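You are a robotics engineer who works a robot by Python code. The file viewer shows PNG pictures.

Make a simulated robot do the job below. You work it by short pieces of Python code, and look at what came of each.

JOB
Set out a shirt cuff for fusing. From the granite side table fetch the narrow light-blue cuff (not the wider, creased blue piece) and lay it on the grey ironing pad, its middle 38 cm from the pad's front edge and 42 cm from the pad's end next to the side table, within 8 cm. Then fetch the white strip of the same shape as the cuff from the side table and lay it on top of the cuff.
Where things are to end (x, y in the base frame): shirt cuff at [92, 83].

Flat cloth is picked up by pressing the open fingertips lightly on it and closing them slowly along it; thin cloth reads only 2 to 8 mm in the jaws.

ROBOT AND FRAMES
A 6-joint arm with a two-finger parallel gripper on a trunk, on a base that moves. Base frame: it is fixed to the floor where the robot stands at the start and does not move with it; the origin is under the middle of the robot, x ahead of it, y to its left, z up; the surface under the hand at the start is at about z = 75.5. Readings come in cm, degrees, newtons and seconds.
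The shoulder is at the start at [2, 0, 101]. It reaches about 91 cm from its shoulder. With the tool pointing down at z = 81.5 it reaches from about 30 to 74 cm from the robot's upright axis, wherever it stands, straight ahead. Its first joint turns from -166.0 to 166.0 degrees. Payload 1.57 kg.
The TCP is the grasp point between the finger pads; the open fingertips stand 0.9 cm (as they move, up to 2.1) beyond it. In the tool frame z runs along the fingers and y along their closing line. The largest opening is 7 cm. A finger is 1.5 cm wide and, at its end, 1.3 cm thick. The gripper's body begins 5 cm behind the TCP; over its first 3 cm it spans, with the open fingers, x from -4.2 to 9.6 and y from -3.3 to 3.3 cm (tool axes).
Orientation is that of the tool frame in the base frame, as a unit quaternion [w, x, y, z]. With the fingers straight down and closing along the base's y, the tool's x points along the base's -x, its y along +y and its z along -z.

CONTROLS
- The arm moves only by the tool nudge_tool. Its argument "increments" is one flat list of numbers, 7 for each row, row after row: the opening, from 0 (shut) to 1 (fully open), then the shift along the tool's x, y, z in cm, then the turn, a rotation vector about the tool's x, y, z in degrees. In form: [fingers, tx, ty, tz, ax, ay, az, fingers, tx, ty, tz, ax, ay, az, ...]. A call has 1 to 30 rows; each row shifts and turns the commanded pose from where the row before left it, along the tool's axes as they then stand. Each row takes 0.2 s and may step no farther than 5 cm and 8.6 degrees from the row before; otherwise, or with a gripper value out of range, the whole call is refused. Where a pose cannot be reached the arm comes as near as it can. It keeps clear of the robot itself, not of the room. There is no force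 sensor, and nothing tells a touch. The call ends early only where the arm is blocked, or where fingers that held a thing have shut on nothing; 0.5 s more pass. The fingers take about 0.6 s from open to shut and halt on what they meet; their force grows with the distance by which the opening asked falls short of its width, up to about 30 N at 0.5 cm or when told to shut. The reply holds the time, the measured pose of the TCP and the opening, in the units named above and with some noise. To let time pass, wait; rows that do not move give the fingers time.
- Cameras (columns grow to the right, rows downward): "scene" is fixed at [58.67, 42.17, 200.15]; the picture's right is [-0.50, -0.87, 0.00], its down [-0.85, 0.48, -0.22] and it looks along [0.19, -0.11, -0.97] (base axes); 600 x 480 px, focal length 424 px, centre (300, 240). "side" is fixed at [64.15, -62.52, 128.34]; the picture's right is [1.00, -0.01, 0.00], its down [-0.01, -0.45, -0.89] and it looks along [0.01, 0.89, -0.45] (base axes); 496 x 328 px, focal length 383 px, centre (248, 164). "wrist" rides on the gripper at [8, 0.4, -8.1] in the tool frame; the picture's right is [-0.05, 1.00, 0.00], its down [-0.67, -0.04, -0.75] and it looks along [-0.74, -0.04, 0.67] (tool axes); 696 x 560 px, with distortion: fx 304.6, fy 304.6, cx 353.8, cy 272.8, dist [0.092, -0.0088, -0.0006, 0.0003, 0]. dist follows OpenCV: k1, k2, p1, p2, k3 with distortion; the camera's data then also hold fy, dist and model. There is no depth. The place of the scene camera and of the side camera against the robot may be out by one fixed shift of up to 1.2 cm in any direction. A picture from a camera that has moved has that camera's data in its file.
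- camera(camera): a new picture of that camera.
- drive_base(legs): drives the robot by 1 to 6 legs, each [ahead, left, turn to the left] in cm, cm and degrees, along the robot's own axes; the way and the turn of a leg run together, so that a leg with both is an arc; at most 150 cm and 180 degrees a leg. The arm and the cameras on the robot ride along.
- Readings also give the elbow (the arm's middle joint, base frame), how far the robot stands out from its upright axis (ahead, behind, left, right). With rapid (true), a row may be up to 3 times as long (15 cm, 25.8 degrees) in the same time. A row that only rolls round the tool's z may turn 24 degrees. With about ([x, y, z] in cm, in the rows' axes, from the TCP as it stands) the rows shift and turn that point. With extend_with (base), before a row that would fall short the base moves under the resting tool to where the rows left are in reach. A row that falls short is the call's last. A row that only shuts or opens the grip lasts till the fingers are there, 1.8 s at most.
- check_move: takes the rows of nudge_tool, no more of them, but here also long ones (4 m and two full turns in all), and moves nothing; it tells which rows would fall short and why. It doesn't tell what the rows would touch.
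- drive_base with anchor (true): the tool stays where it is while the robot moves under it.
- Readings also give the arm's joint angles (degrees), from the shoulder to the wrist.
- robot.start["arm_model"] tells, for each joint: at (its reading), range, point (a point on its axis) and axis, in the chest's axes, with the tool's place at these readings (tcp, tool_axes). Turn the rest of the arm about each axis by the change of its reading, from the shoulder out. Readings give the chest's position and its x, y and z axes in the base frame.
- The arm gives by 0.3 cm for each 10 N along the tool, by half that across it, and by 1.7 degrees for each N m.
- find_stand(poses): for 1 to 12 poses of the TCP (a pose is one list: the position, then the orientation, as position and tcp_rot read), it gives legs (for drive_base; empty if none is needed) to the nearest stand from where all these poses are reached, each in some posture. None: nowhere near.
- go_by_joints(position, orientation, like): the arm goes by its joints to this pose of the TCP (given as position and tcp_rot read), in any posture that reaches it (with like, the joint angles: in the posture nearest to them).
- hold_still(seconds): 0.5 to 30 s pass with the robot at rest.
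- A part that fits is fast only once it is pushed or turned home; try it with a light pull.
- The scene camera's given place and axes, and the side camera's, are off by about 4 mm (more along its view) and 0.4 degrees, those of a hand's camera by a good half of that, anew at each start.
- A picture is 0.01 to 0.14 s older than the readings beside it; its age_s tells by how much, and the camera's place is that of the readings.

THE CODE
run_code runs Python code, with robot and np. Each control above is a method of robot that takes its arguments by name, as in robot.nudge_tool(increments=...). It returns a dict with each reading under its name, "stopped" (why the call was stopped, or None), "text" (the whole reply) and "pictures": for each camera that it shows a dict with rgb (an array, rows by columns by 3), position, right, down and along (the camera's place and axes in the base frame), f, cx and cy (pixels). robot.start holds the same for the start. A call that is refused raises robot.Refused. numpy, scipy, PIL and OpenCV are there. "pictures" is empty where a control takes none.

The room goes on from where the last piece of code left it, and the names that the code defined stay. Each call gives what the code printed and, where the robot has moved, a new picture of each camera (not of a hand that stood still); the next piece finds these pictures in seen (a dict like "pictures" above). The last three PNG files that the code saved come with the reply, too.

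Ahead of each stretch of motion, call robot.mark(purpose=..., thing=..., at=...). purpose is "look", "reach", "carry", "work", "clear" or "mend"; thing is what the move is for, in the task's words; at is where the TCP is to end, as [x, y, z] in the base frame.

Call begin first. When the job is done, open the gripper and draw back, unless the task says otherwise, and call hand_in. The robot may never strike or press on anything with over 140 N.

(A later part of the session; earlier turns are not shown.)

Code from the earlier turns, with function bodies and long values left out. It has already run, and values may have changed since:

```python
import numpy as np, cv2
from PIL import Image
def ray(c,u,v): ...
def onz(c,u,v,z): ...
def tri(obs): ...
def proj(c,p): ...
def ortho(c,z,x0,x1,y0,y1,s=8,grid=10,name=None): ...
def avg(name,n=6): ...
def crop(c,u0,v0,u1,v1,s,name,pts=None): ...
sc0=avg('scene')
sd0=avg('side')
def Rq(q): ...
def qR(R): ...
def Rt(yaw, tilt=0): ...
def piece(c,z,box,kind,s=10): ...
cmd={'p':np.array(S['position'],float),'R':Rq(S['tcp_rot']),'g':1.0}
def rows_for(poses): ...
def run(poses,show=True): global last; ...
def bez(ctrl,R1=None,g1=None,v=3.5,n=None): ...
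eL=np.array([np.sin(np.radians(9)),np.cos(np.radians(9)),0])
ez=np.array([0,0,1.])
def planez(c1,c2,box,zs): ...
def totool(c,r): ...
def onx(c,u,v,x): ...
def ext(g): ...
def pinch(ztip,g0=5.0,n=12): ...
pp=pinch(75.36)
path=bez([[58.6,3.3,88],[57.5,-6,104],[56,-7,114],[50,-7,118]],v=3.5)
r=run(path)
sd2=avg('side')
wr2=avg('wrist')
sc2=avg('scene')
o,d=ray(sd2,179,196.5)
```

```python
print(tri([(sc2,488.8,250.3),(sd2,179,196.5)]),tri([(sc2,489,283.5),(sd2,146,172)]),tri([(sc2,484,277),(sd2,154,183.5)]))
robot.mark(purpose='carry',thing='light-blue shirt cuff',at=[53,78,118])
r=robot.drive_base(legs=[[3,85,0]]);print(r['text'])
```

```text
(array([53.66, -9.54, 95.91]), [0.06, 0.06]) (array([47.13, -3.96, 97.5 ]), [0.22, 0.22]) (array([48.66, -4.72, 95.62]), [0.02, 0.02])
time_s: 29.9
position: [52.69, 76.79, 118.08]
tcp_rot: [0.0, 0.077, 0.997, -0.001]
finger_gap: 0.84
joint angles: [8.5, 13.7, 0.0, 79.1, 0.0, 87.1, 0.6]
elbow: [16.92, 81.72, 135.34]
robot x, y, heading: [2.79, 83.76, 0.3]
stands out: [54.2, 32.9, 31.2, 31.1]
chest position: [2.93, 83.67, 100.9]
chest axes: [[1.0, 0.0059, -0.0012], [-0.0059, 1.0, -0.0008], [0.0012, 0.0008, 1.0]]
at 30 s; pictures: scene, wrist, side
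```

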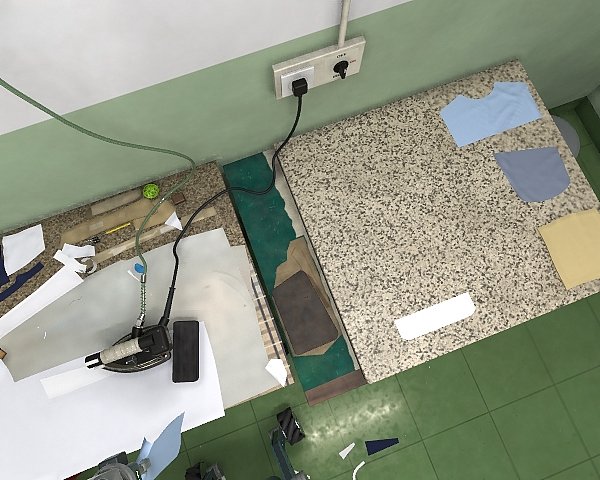

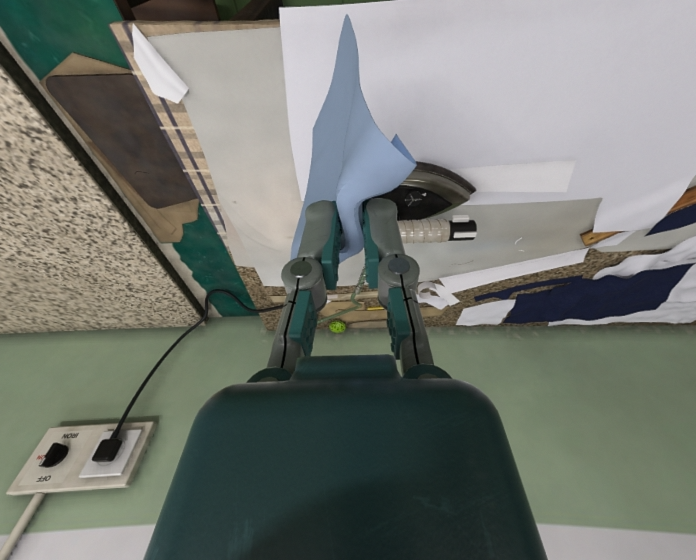

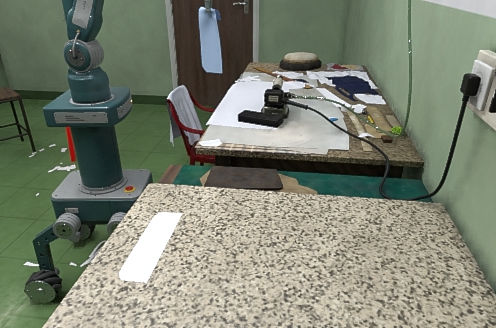

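```python
sd3=avg('side');wr3=avg('wrist');sc3=avg('scene')
for n,uv,z in [('table corner',(110,22),78.1),('ball',(337,327),79.6),('sheet corner',(279,7),78.5),('sheet notch',(602,197),78.5)]: print(n,onz(wr3,*uv,z))
crop(wr3,90,0,330,80,5,'a.png')
crop(sd3,150,70,270,190,8,'b.png')
crop(sc3,40,380,340,480,5,'c.png')
for z in (7,13): print('wheel',onz(sc3,291,407,z),onz(sc3,305,437,z),onz(sc3,277,413,z))
for z in (0,40,60,70): print(z,onz(wr3,155,10,z),onz(wr3,216,10,z))
for z in (35,40,45): print('seat',onz(sd3,190,156,z))
```

```text
table corner [48.34 48.44 78.1 ]
ball [117.69  58.48  79.6 ]
sheet corner [50.36 68.55 78.5 ]
sheet notch [ 86.35 114.46  78.5 ]
wheel [35.28 60.    7.  ] [21.96 60.75  7.  ] [36.15 66.39  7.  ]
wheel [36.01 59.45 13.  ] [23.1  60.17 13.  ] [36.85 65.64 13.  ]
0 [53.76 14.93  0.  ] [56.72 32.98  0.  ]
40 [50.92 35.1  40.  ] [52.95 47.42 40.  ]
60 [49.51 45.18 60.  ] [51.06 54.64 60.  ]
70 [48.8  50.22 70.  ] [50.12 58.25 70.  ]
seat [ 33.91 133.7   35.  ]
seat [ 35.53 123.19  40.  ]
seat [ 37.15 112.68  45.  ]
at 32 s; pictures: a.png, b.png, c.png
```

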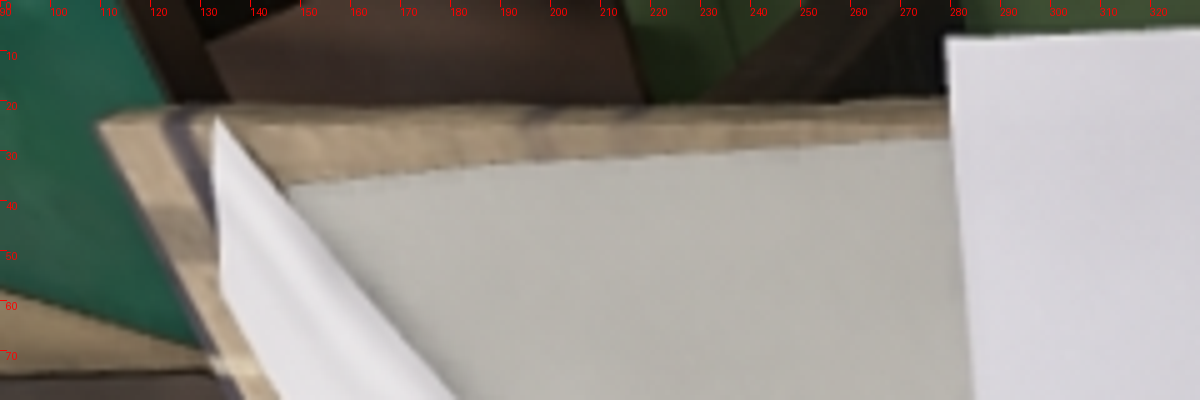

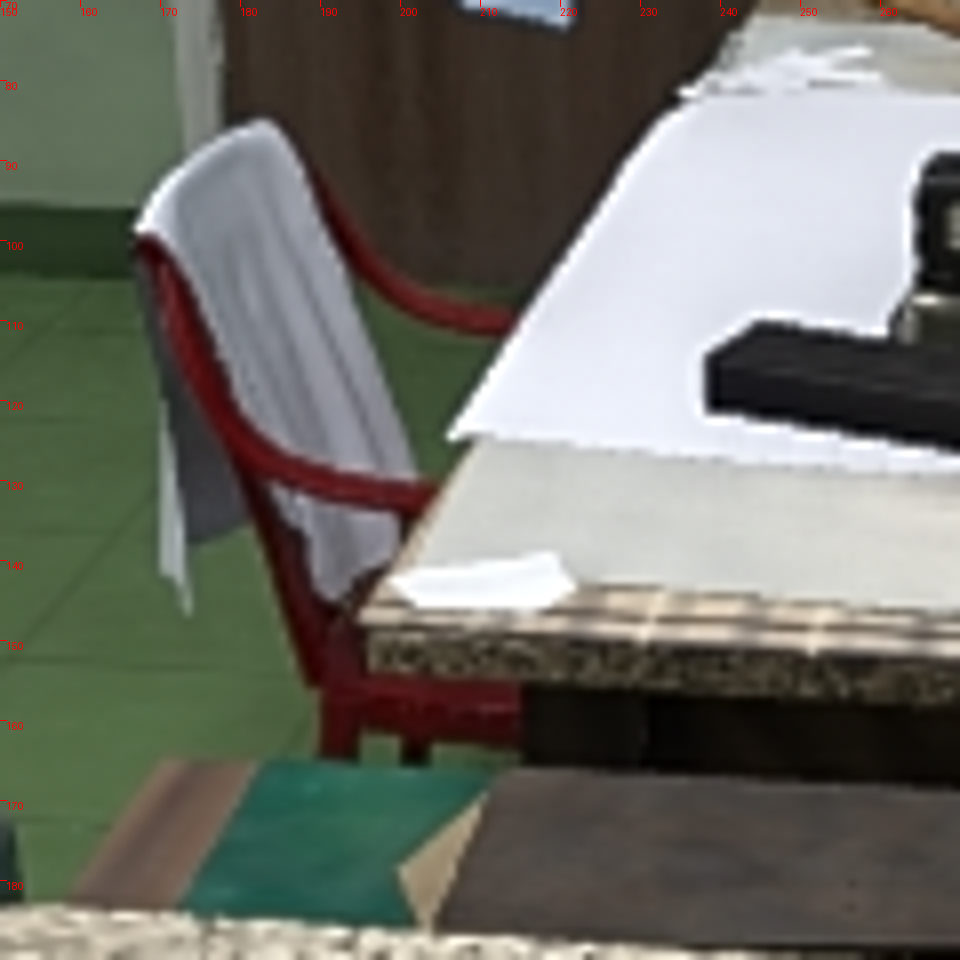

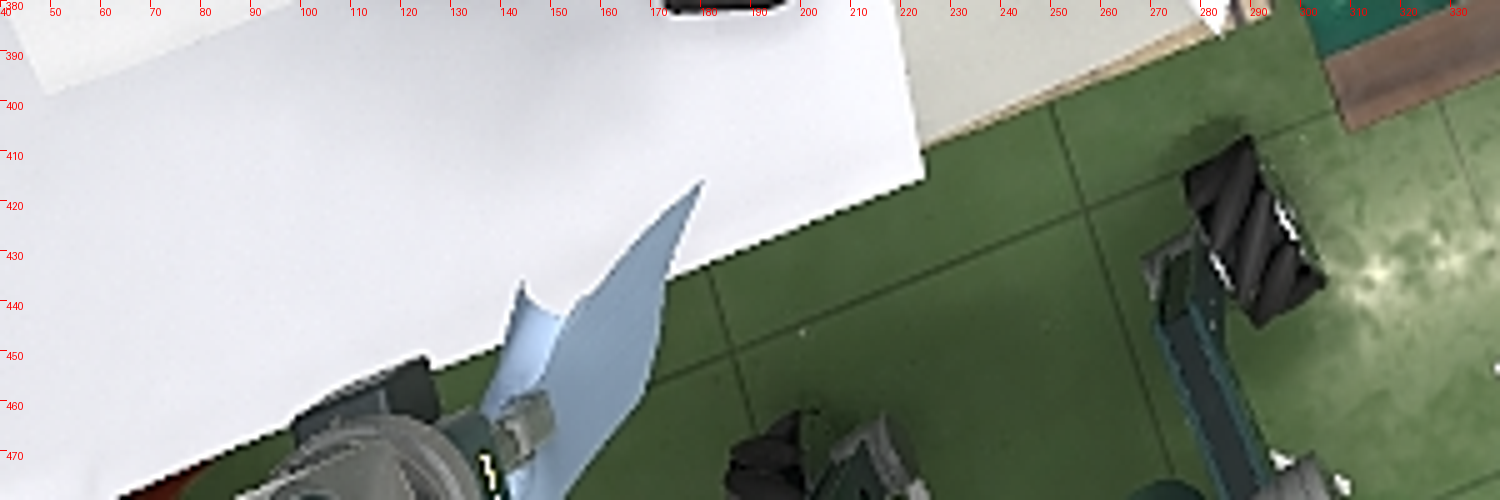

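```python
def leg_to(r,x,y,h=0):
    X,Y,H=r['robot x, y, heading'];a=np.radians(H);d=np.array([x-X,y-Y])
    return [float(d[0]*np.cos(a)+d[1]*np.sin(a)),float(-d[0]*np.sin(a)+d[1]*np.cos(a)),0.0]
robot.mark(purpose='carry',thing='light-blue shirt cuff',at=[76.4,81.5,118])
r=robot.drive_base(legs=[leg_to(r,26.5,88.5)]);print(r['text'])
sd4=avg('side');wr4=avg('wrist');sc4=avg('scene')
crop(sd4,200,0,380,150,7,'b.png')
crop(wr4,150,0,650,300,3,'a.png')
```

```text
time_s: 38.9
position: [74.56, 81.42, 118.2]
tcp_rot: [0.0, 0.077, 0.997, -0.002]
finger_gap: 0.84
joint angles: [8.3, 13.6, 0.0, 79.1, -0.1, 87.1, 0.8]
elbow: [38.92, 86.24, 135.08]
robot x, y, heading: [24.79, 87.76, 0.6]
stands out: [54.2, 35.4, 33.2, 33.0]
chest position: [24.94, 88.05, 100.95]
chest axes: [[1.0, 0.0062, -0.0011], [-0.0062, 1.0, -0.0009], [0.0011, 0.0009, 1.0]]
stopped in leg 1: the robot was blocked; the commanded pose is now the measured one
at 40 s; pictures: scene, wrist, side, b.png, a.png
```

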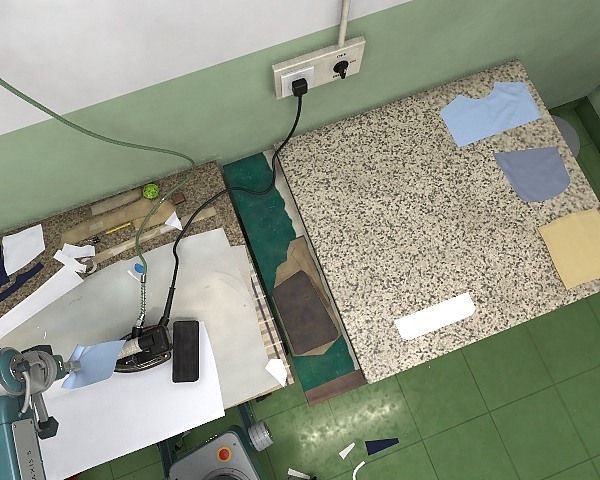

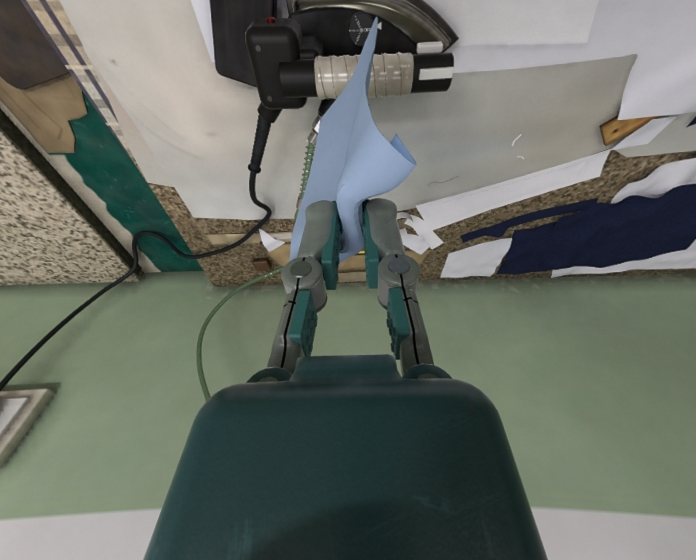

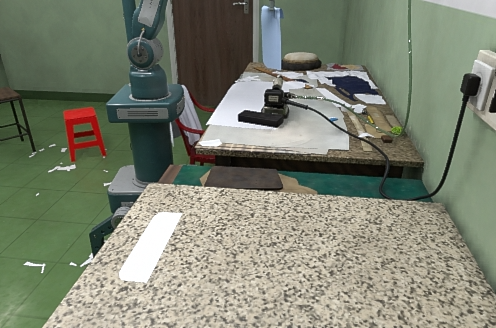

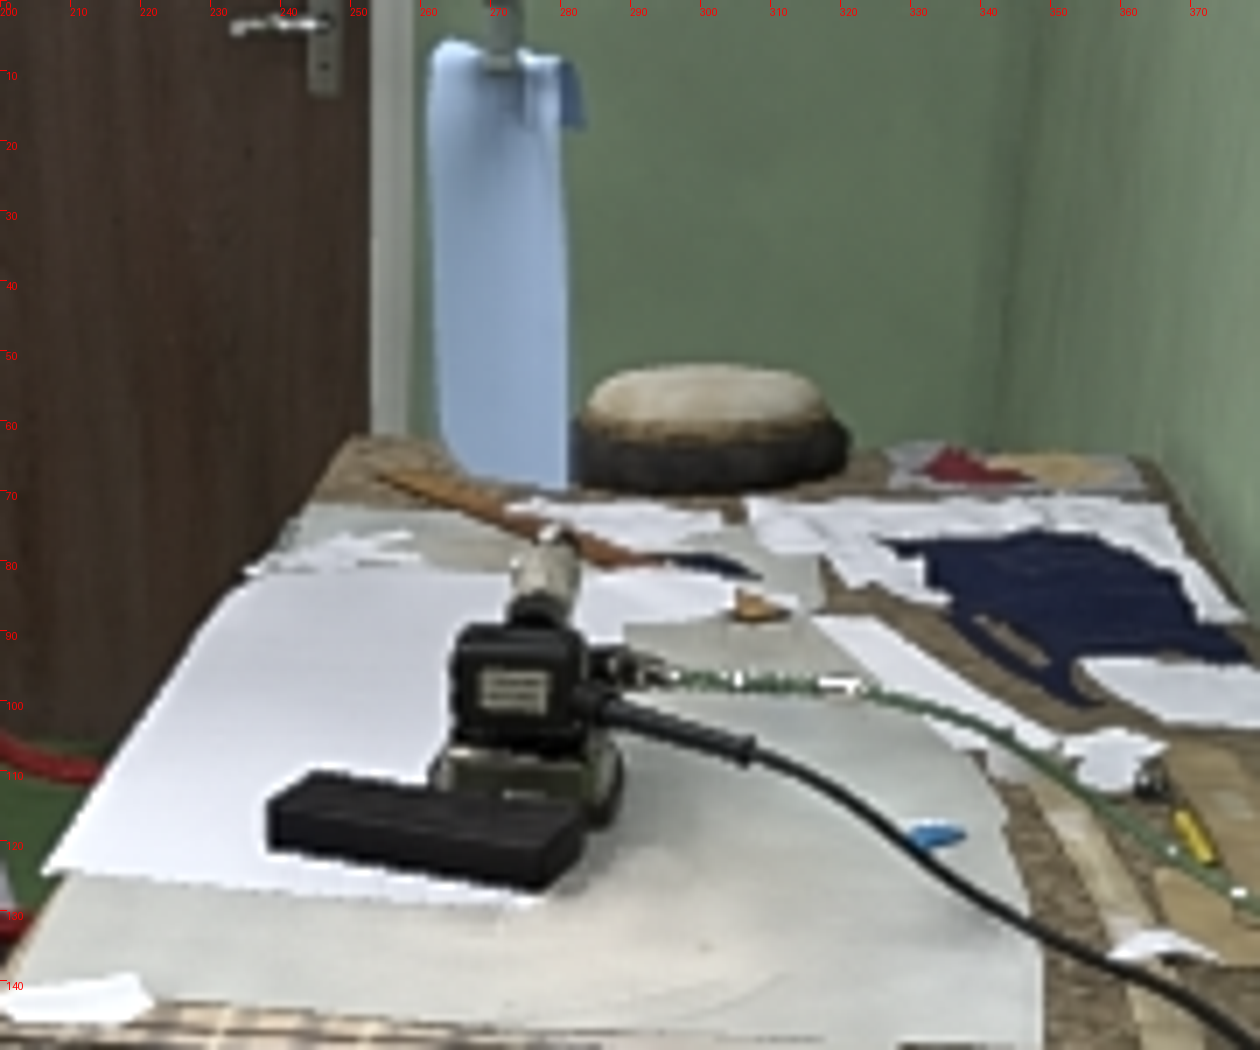

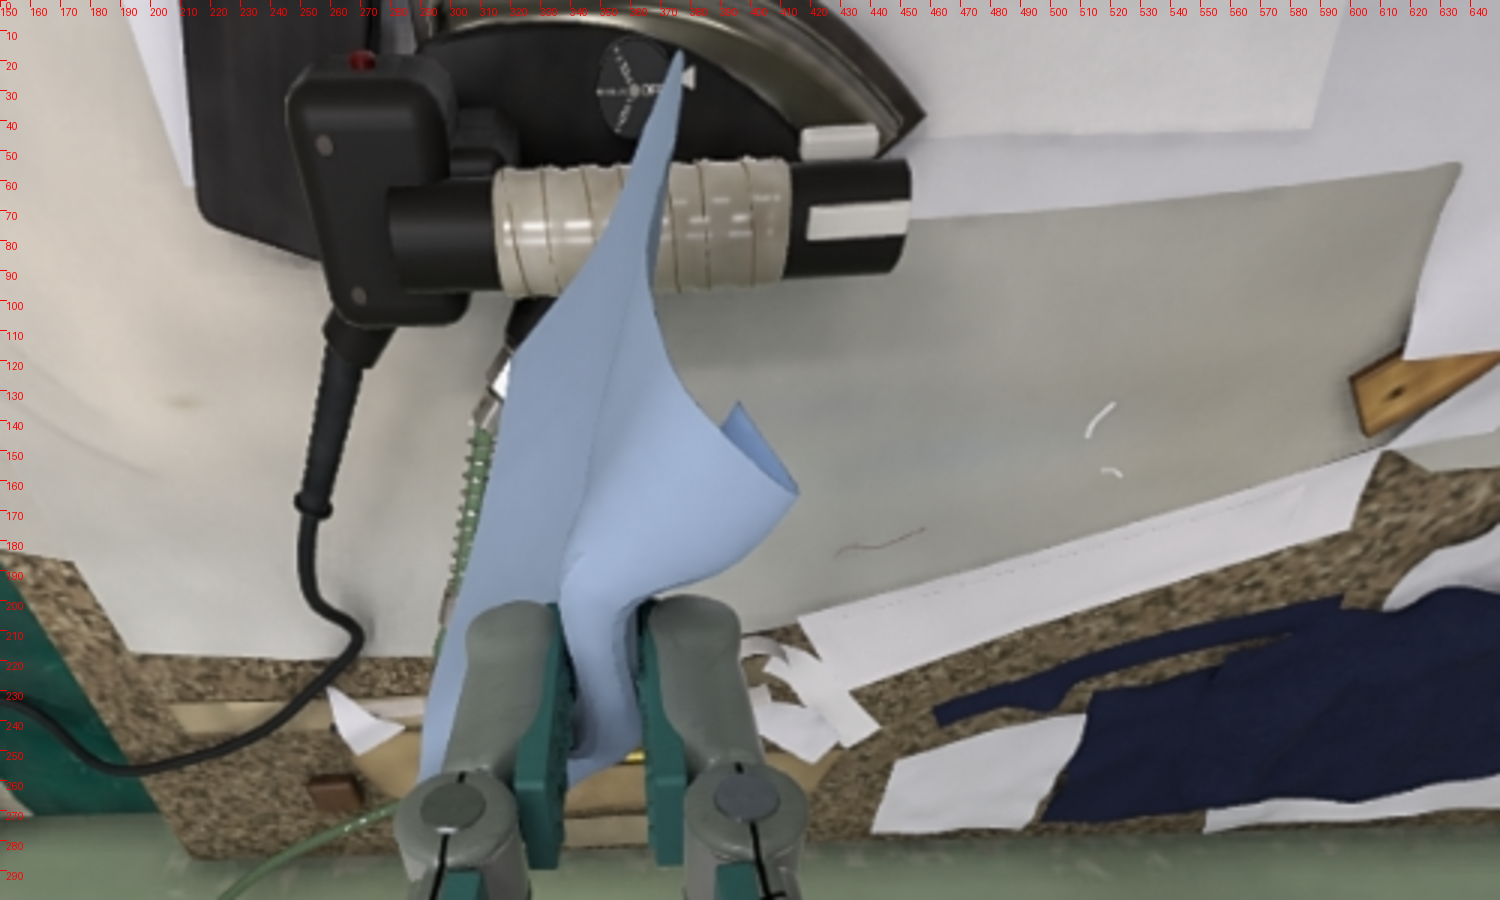

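```python
cmd.update(p=np.array(r['position'],float),R=Rq(r['tcp_rot']))
r4=r
a=np.hstack([sd0['rgb'][70:180,150:270],sd4['rgb'][70:180,150:270]]);Image.fromarray(a).resize((1440,660),Image.BICUBIC).save('a.png')
off=np.array([-.25,-1.3,0])
def sh(c): d=dict(c);d['position']=c['position']+off;return d
for n,a,c,w in [('pad corner',(222.5,228),(349,150),(193.5,216.5)),('pad notch',(230.5,246),(328.5,149.5),(174.5,187)),('sheet notch',(14.5,382),(289,89),(637,54)),('cord sleeve end',(172,288),(307,107),(254.5,169)),('hose ferrule',(143.5,278),(320,98),(300,203)),('hose nut',(140,322),(292,96),(318,124)),('white corner',(84,281),(336,106.5),(415.5,206))]:
    print(n,tri([(sh(sc0),*a),(sh(sd0),*c),(wr4,*w)]),onz(wr4,*w,78.4),onz(sh(sc0),*a,78.4))
print('low corner',tri([(sh(sc4),125,340),(sh(sd4),281.5,70),(wr4,321,118)]))
crop(sc4,0,310,160,420,8,'b.png')
ortho(wr4,78.4,70,115,55,120,s=16,grid=5,name='o.png');
for p in ([88,81,115],[90,79,112],[92,78,108],[92,76,104],[92,75,101],[95,97,80.5]):
    print(p,robot.check_move(increments=rows_for([(p,Rt(-9),0)]))['text'])
```

```text
pad corner (array([97.14, 45.07, 78.34]), [0.18, 0.07, 0.12]) [96.99 45.07 78.4 ] [97.29 45.13 78.4 ]
pad notch (array([90.92, 45.61, 78.29]), [0.37, 0.18, 0.19]) [90.65 45.72 78.4 ] [91.27 45.61 78.4 ]
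sheet notch (array([ 86.3 , 114.46,  78.58]), [0.54, 0.51, 0.07]) [ 86.33 114.49  78.4 ] [ 86.9  114.66  78.4 ]
cord sleeve end (array([86.43, 64.37, 86.07]), [0.34, 0.17, 0.18]) [89.96 60.83 78.4 ] [88.68 65.95 78.4 ]
hose ferrule (array([91.94, 69.39, 87.82]), [0.55, 0.37, 0.2]) [97.86 66.01 78.4 ] [95.38 71.83 78.4 ]
hose nut (array([82.27, 75.25, 86.81]), [0.46, 0.04, 0.42]) [85.09 73.45 78.4 ] [84.51 78.   78.4 ]
white corner (array([102.54,  86.97,  78.87]), [0.39, 0.4, 0.03]) [102.92  87.04  78.4 ] [103.12  87.1   78.4 ]
low corner (array([78.23, 77.45, 95.98]), [0.44, 0.1, 0.35])
[88, 81, 115] every row is in reach
[90, 79, 112] every row is in reach
[92, 78, 108] every row is in reach
[92, 76, 104] every row is in reach
[92, 75, 101] every row is in reach
[95, 97, 80.5] every row is in reach
at 40 s; pictures: scene, wrist, side, a.png, b.png, o.png
```

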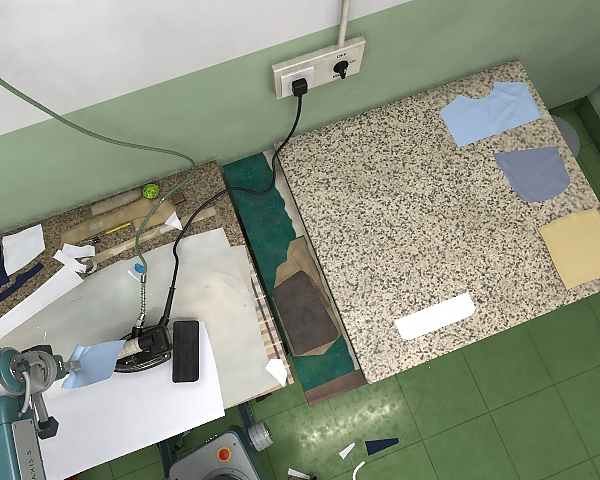

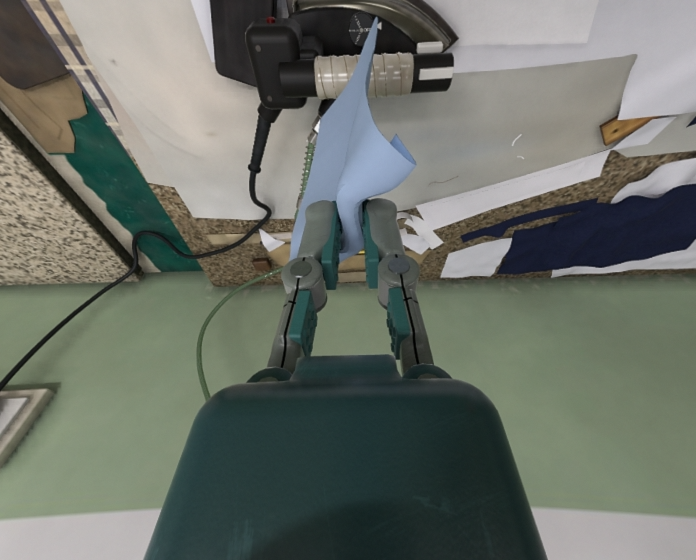

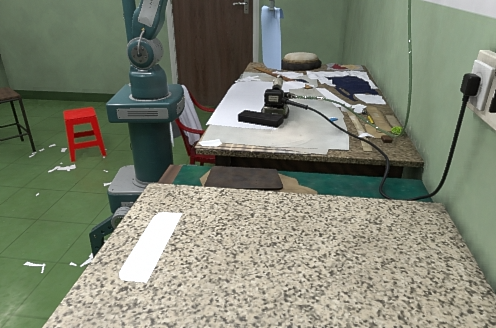

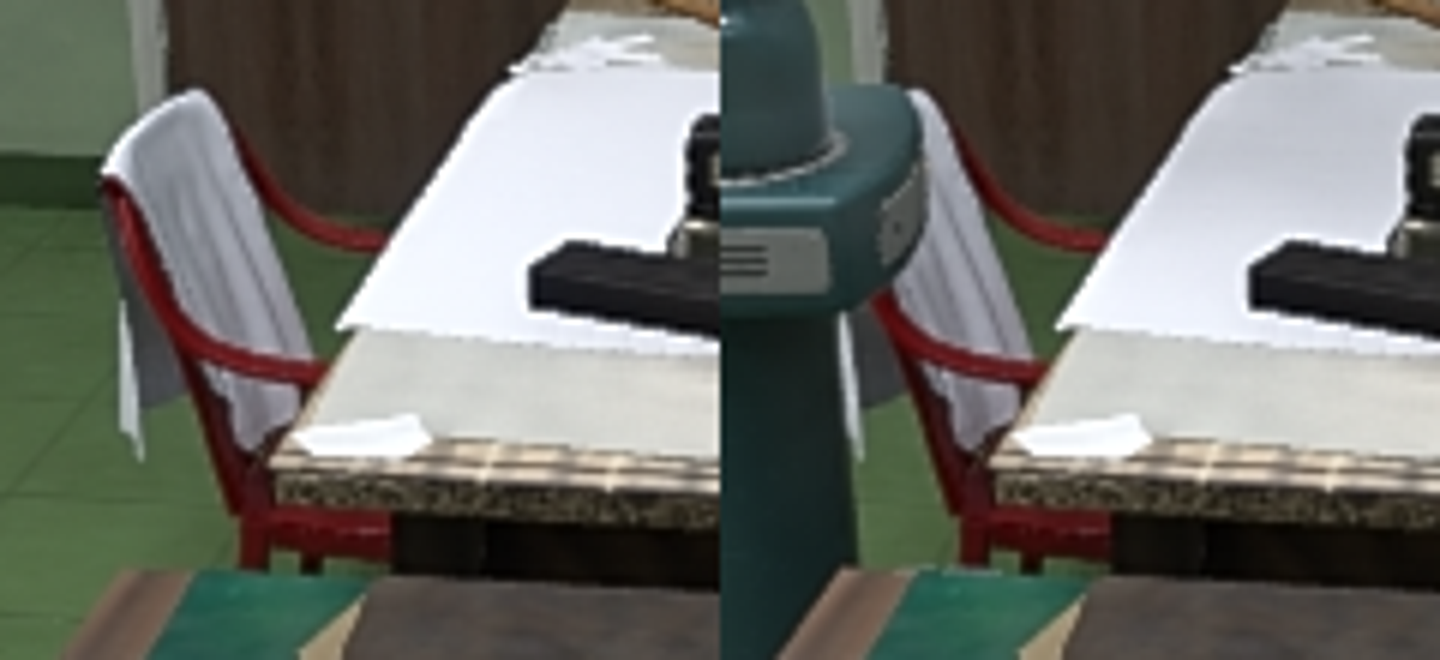

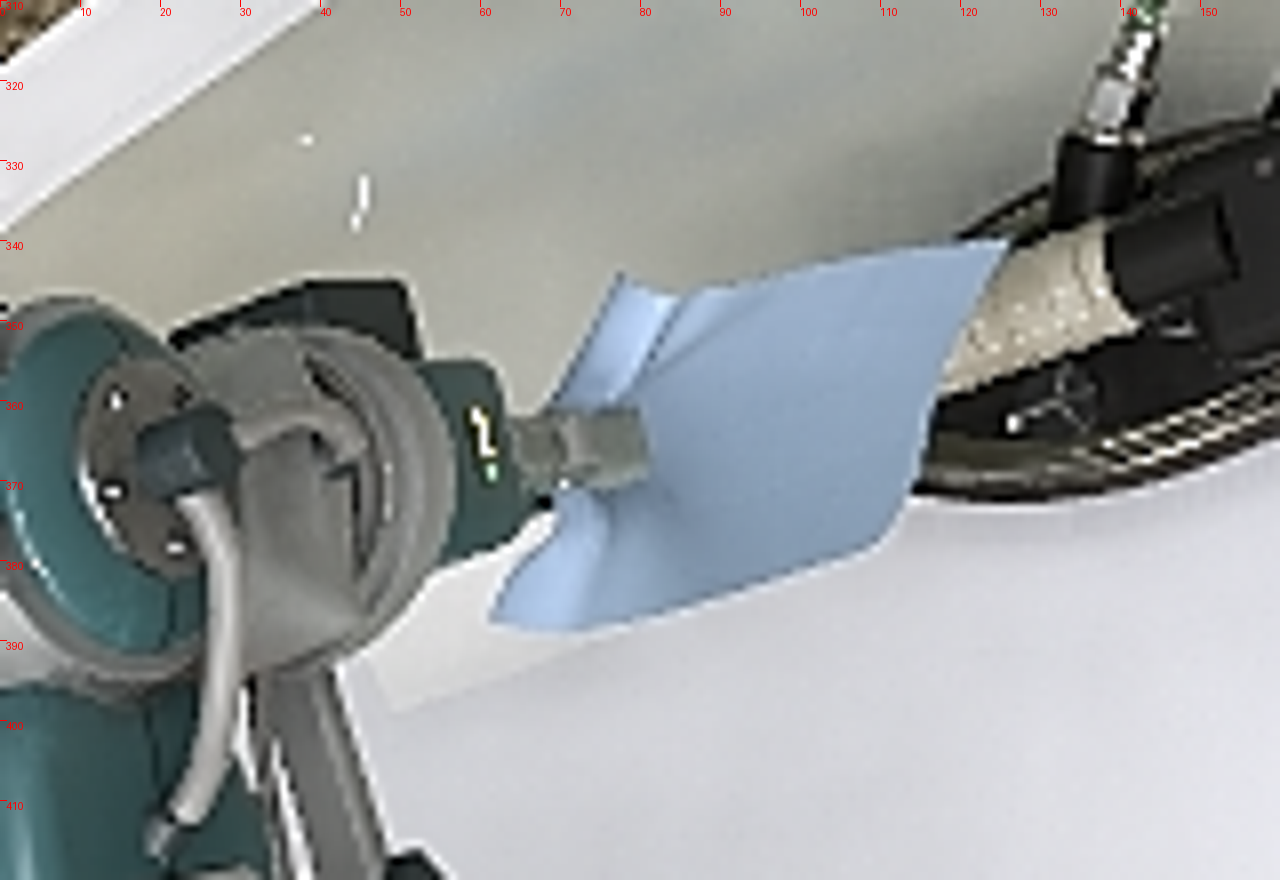

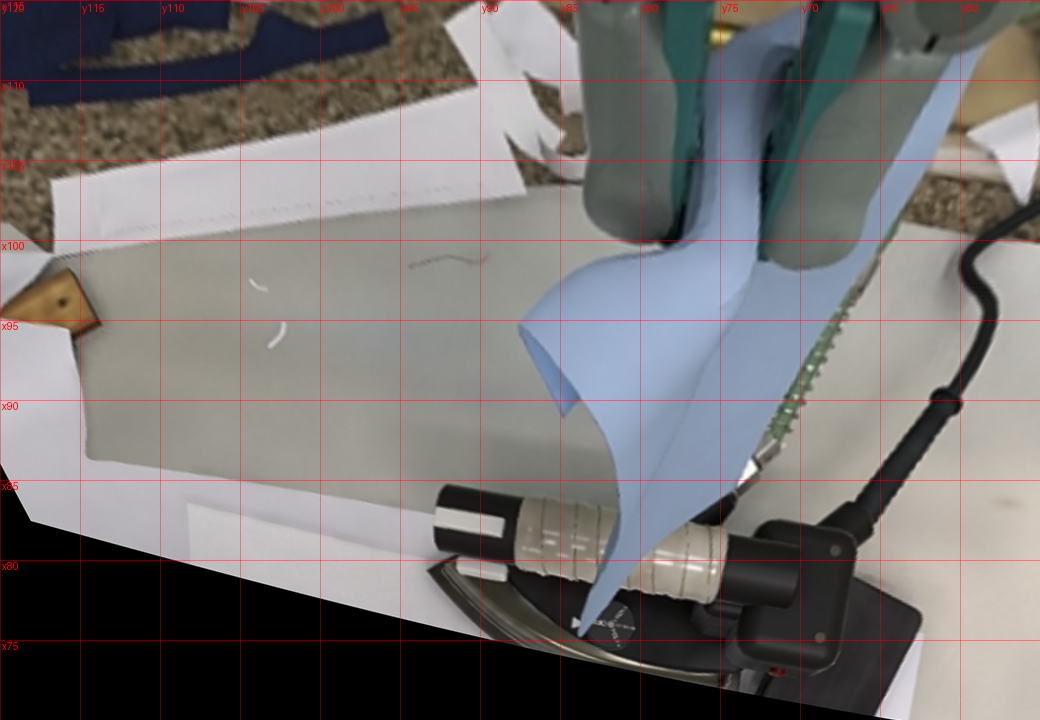

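```python
td=np.array([90.6,75.4,101.6])
path=bez([[86,81,118.5],[92,79.5,117],[91,76.5,110],td],Rt(11),0,v=2.8)
for p,_,_ in path: print(p,end=' ')
ck=robot.check_move(increments=rows_for(path))['text'];print(ck)
if ck.startswith('every'):
    robot.mark(purpose='carry',thing='light-blue shirt cuff',at=td.tolist())
    r=run(path);print(r['text'])
    sd5=avg('side');wr5=avg('wrist');sc5=avg('scene')
    crop(sd5,250,20,370,140,8,'b.png');crop(sc5,20,240,200,380,7,'a.png')
```

```text
[ 75.34  81.39 118.22] [ 76.63  81.33 118.23] [ 78.35  81.22 118.21] [ 80.43  81.04 118.11] [ 82.76  80.76 117.84] [ 85.21  80.33 117.27] [ 87.55  79.68 116.16] [ 89.35  78.82 114.34] [ 90.36  77.92 112.04] [ 90.76  77.13 109.64] [ 90.84  76.51 107.37] [ 90.79  76.04 105.34] [ 90.71  75.71 103.64] [ 90.64  75.51 102.37] [ 90.6  75.4 101.6] every row is in reach
cmd [ 90.6  75.4 101.6] meas [90.64, 75.27, 101.46] [0.0, -0.095, 0.995, 0.0] gap 0.86 stopped None t 43.5
time_s: 43.5
position: [90.64, 75.27, 101.46]
tcp_rot: [0.0, -0.095, 0.995, 0.0]
finger_gap: 0.86
joint angles: [11.7, 47.0, 0.0, 52.3, 0.0, 80.6, -22.2]
elbow: [55.18, 82.31, 122.79]
joints allow a turn about the tool's z of: [190.0, -150.0]
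robot x, y, heading: [24.76, 87.74, 0.6]
stands out: [70.5, 35.3, 33.2, 33.0]
chest position: [25.02, 87.9, 100.82]
chest axes: [[1.0, 0.0062, -0.0018], [-0.0062, 1.0, -0.0002], [0.0018, 0.0002, 1.0]]
at 44 s; pictures: scene, wrist, side, b.png, a.png
```

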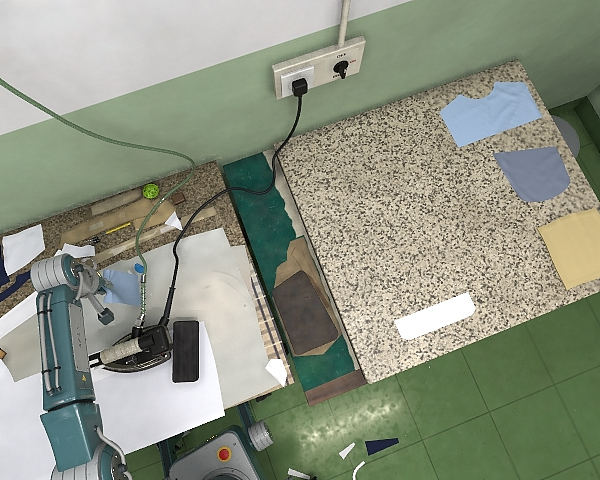

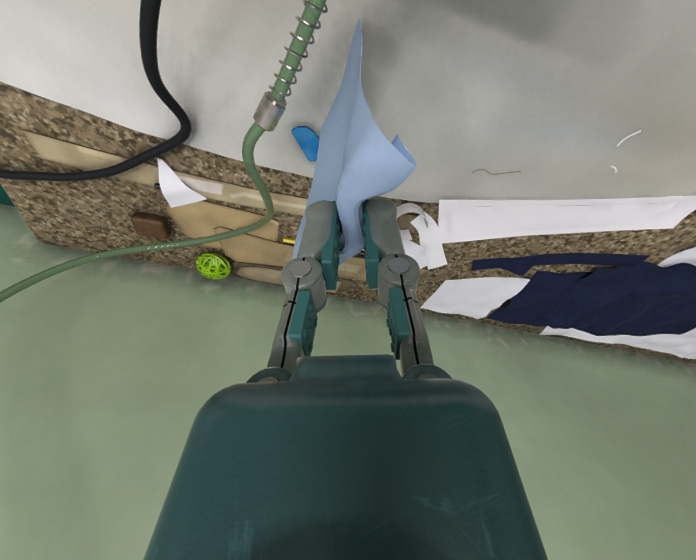

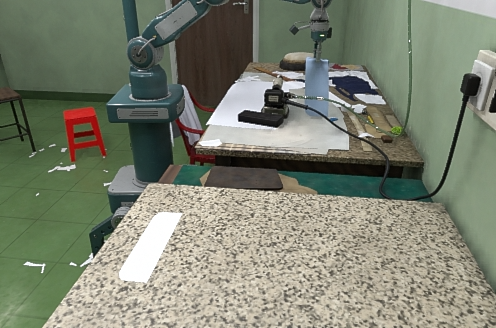

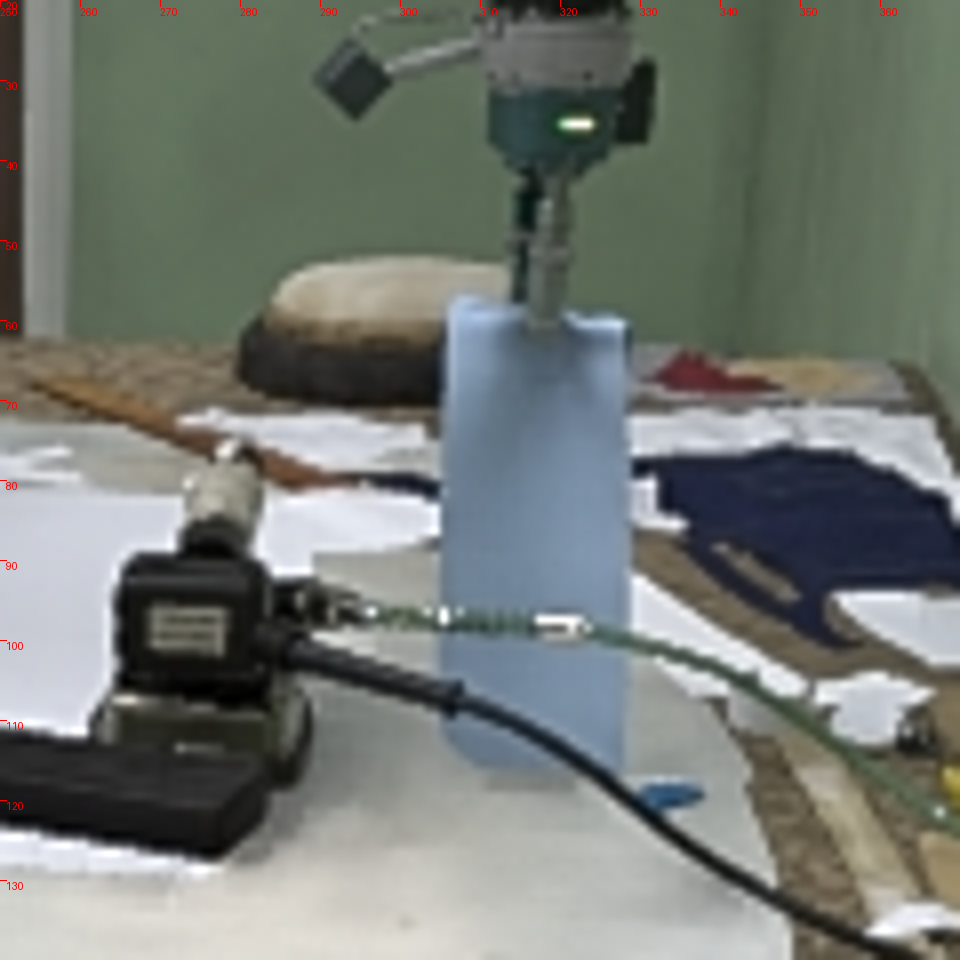

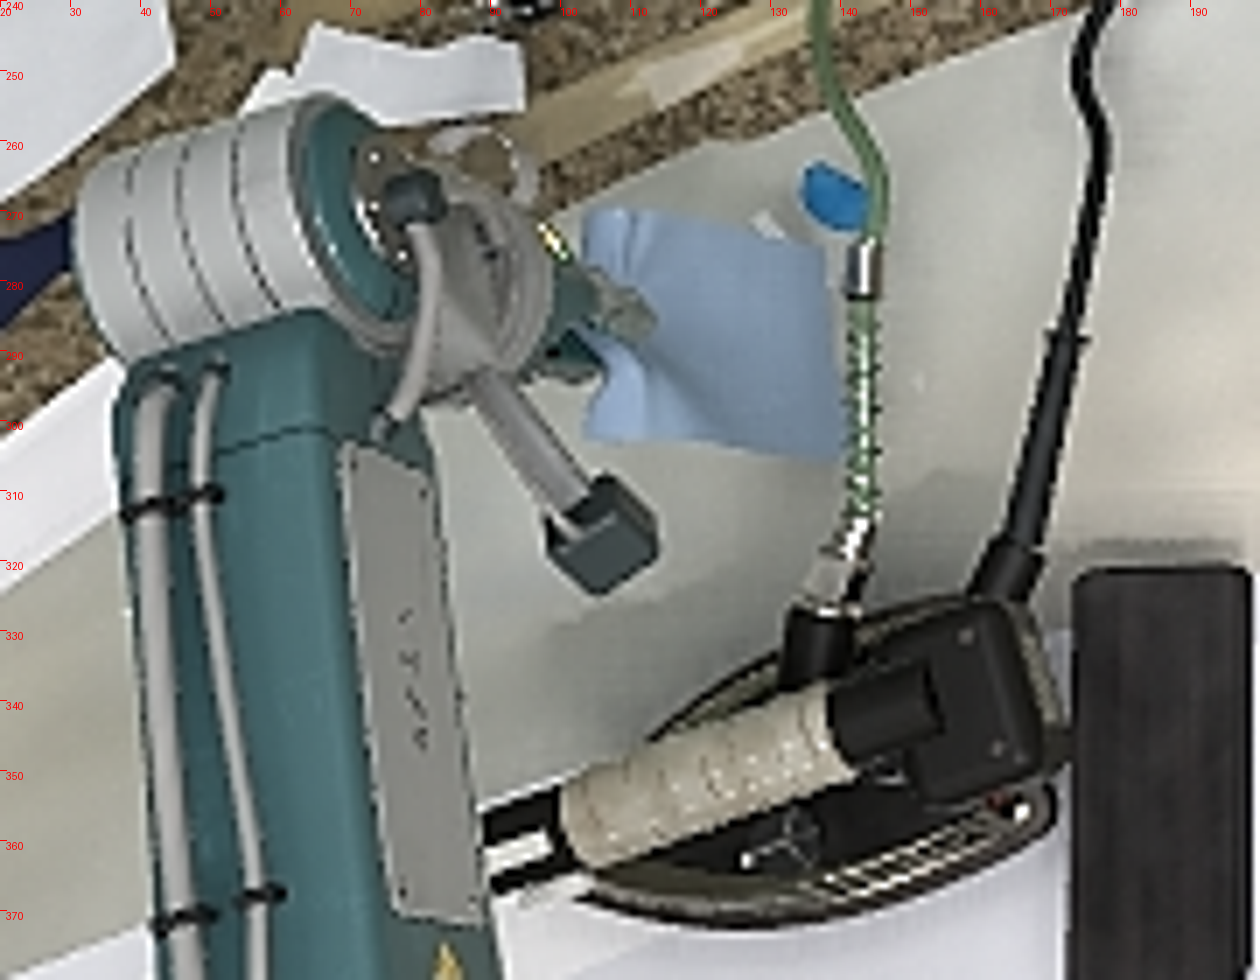

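```python
print(tri([(sh(sc5),137.5,275.5),(sh(sd5),328,117)]))
def drape(p0,L,zs,h0,h1,yaw0,yaw1,n=16,k=0.4,e=eL):
    hs=np.linspace(h0,h1,600);hc=np.minimum(hs,L)
    d=(L-hc)+k*(np.sqrt(L*L-hc*hc)-(L-hc))
    B=np.array([[p0[0],p0[1],zs+2.05]])+d[:,None]*e+hs[:,None]*ez
    s=np.r_[0,np.cumsum(np.linalg.norm(np.diff(B,axis=0),axis=1))];out=[]
    for i in range(1,n+1):
        u=i/n;u=0.5*u+0.5*(3*u*u-2*u**3)
        out.append((np.array([np.interp(u*s[-1],s,B[:,j]) for j in range(3)]),Rt(yaw0+(yaw1-yaw0)*u),0))
    return out
path=drape(np.array([90.8,74.8]),20.1,78.35,21.2,3,11,-7,n=18)
for p,_,_ in path: print(p,end=' ')
ck=robot.check_move(increments=rows_for(path))['text'];print(ck)
if ck.startswith('every'):
    robot.mark(purpose='carry',thing='light-blue shirt cuff',at=path[-1][0].tolist())
    r=run(path);print(r['text'])
    sd6=avg('side');wr6=avg('wrist');sc6=avg('scene')
    crop(sd6,250,40,370,140,9,'b.png');crop(sc6,20,240,200,380,7,'a.png')
```

```text
(array([96.25, 72.79, 79.4 ]), [0.32, 0.32])
[ 90.8   74.8  100.74] [ 90.93  75.63 100.41] [ 91.12  76.82 100.02] [91.32 78.08 99.38] [91.53 79.39 98.53] [91.74 80.72 97.53] [91.95 82.05 96.39] [92.16 83.36 95.15] [92.36 84.65 93.84] [92.56 85.89 92.49] [92.74 87.07 91.12] [92.92 88.19 89.77] [93.08 89.22 88.45] [93.23 90.16 87.2 ] [93.36 90.99 86.04] [93.48 91.71 85.  ] [93.57 92.31 84.11] [93.65 92.79 83.4 ] every row is in reach
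cmd [93.65 92.79 83.4 ] meas [93.51, 92.77, 83.38] [0.002, 0.06, 0.998, 0.003] gap 0.84 stopped None t 47.6
time_s: 47.6
position: [93.51, 92.77, 83.38]
tcp_rot: [0.002, 0.06, 0.998, 0.003]
finger_gap: 0.84
joint angles: [-3.6, 59.9, 0.0, 57.7, 0.3, 62.0, 10.6]
elbow: [60.15, 90.45, 115.96]
joints allow a turn about the tool's z of: [160.0, -180.0]
robot x, y, heading: [24.76, 87.74, 0.6]
stands out: [73.3, 35.4, 33.2, 33.0]
chest position: [25.04, 87.99, 100.93]
chest axes: [[1.0, 0.0062, -0.002], [-0.0062, 1.0, -0.0009], [0.002, 0.0009, 1.0]]
at 48 s; pictures: scene, wrist, side, b.png, a.png
```

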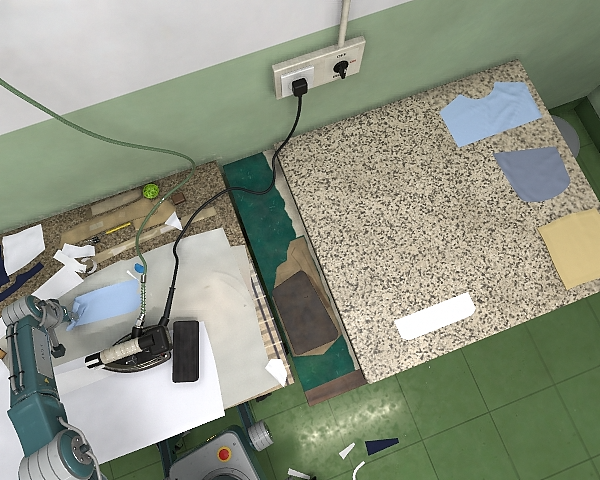

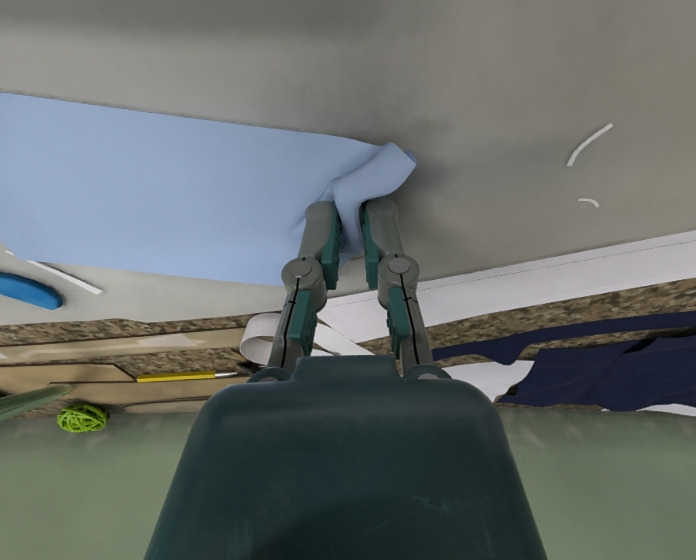

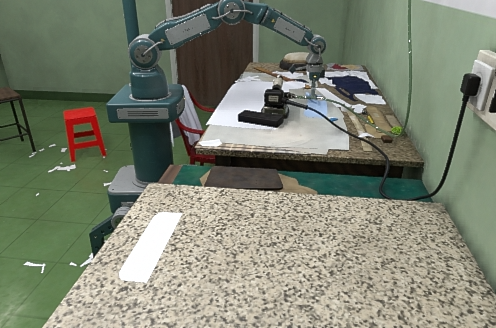

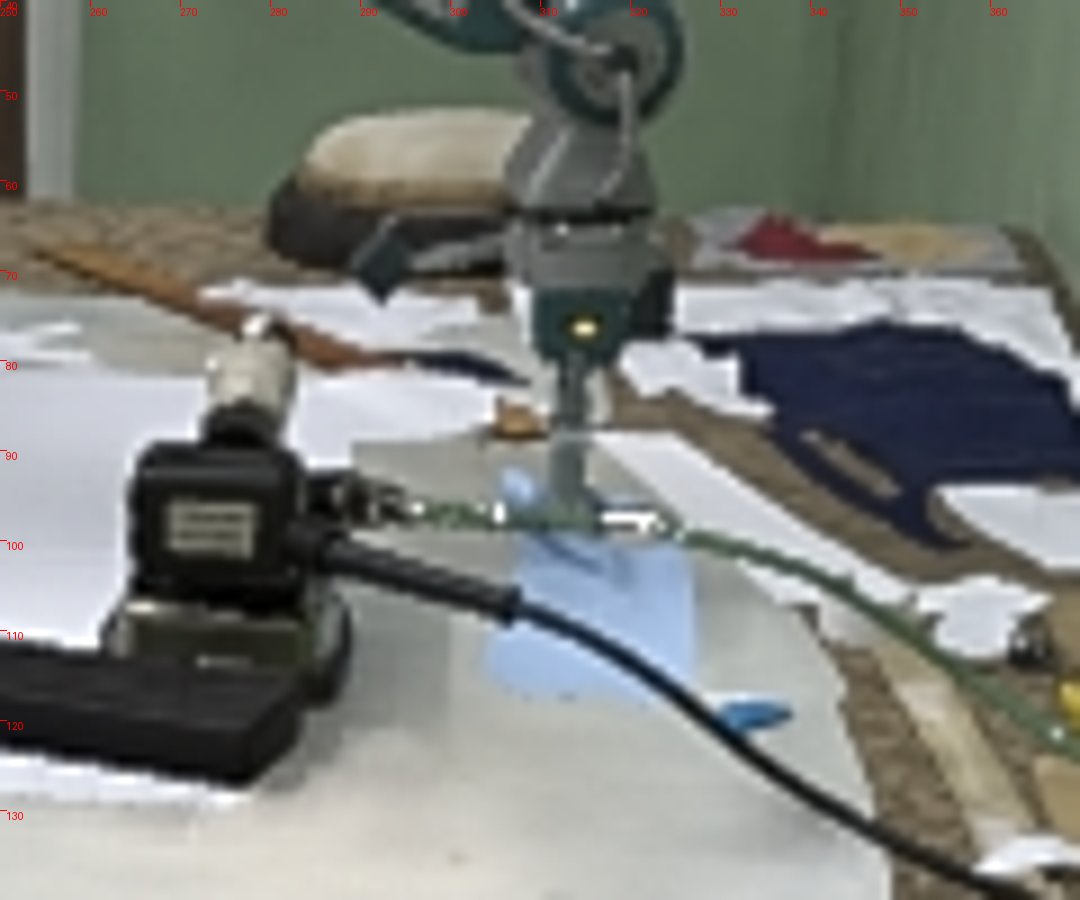

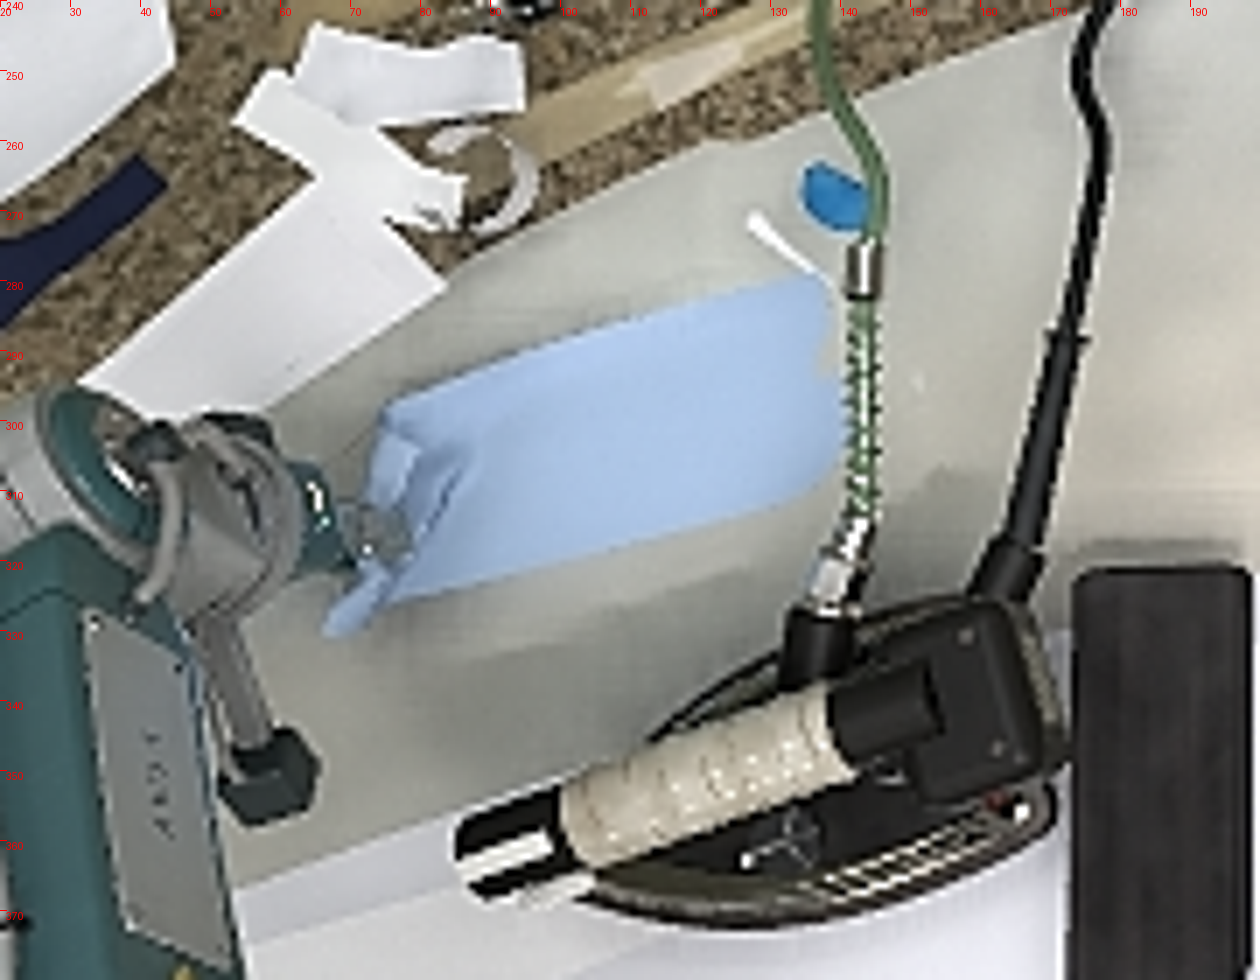

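```python
sc6=avg('scene',16);sd6=avg('side',16);wr6=avg('wrist')
crop(sc6,55,270,150,345,14,'a.png');crop(wr6,240,110,460,320,5,'b.png')
ortho(sh(sc6),78.5,80,108,66,104,s=30,grid=5,name='o.png')
print('tail corner before',tri([(sh(sc2),515,236),(sh(sd2),174.5,85.5)])[0]-np.array([49.83,-7,118.1]))
print('tail corner before',tri([(sh(sc4),77.5,344),(sh(sd4),283.5,18.5)])[0]-np.array(r4['position']))
print('near tail',tri([(sh(sc6),66.5,330.5),(wr6,415,163)]))
for n,a,b in [('scrap end',(640,131),(612,125)),('scrap end2',(617,146),(569,165.5)),('scrap3',(611,166),(578,200))]: print(n,tri([(wr5,*a),(wr6,*b)]))
```

```text
tail corner before [ 4.12 -1.7  -4.59]
tail corner before [ 4.22 -1.6  -4.55]
near tail (array([91.74, 95.53, 81.21]), [0.14, 0.14])
scrap end (array([ 93.48, 103.86,  77.85]), [0.05, 0.05])
scrap end2 (array([ 94.93, 102.69,  78.08]), [0.04, 0.04])
scrap3 (array([ 96.89, 103.62,  78.26]), [0.05, 0.05])
at 48 s; pictures: a.png, b.png, o.png
```

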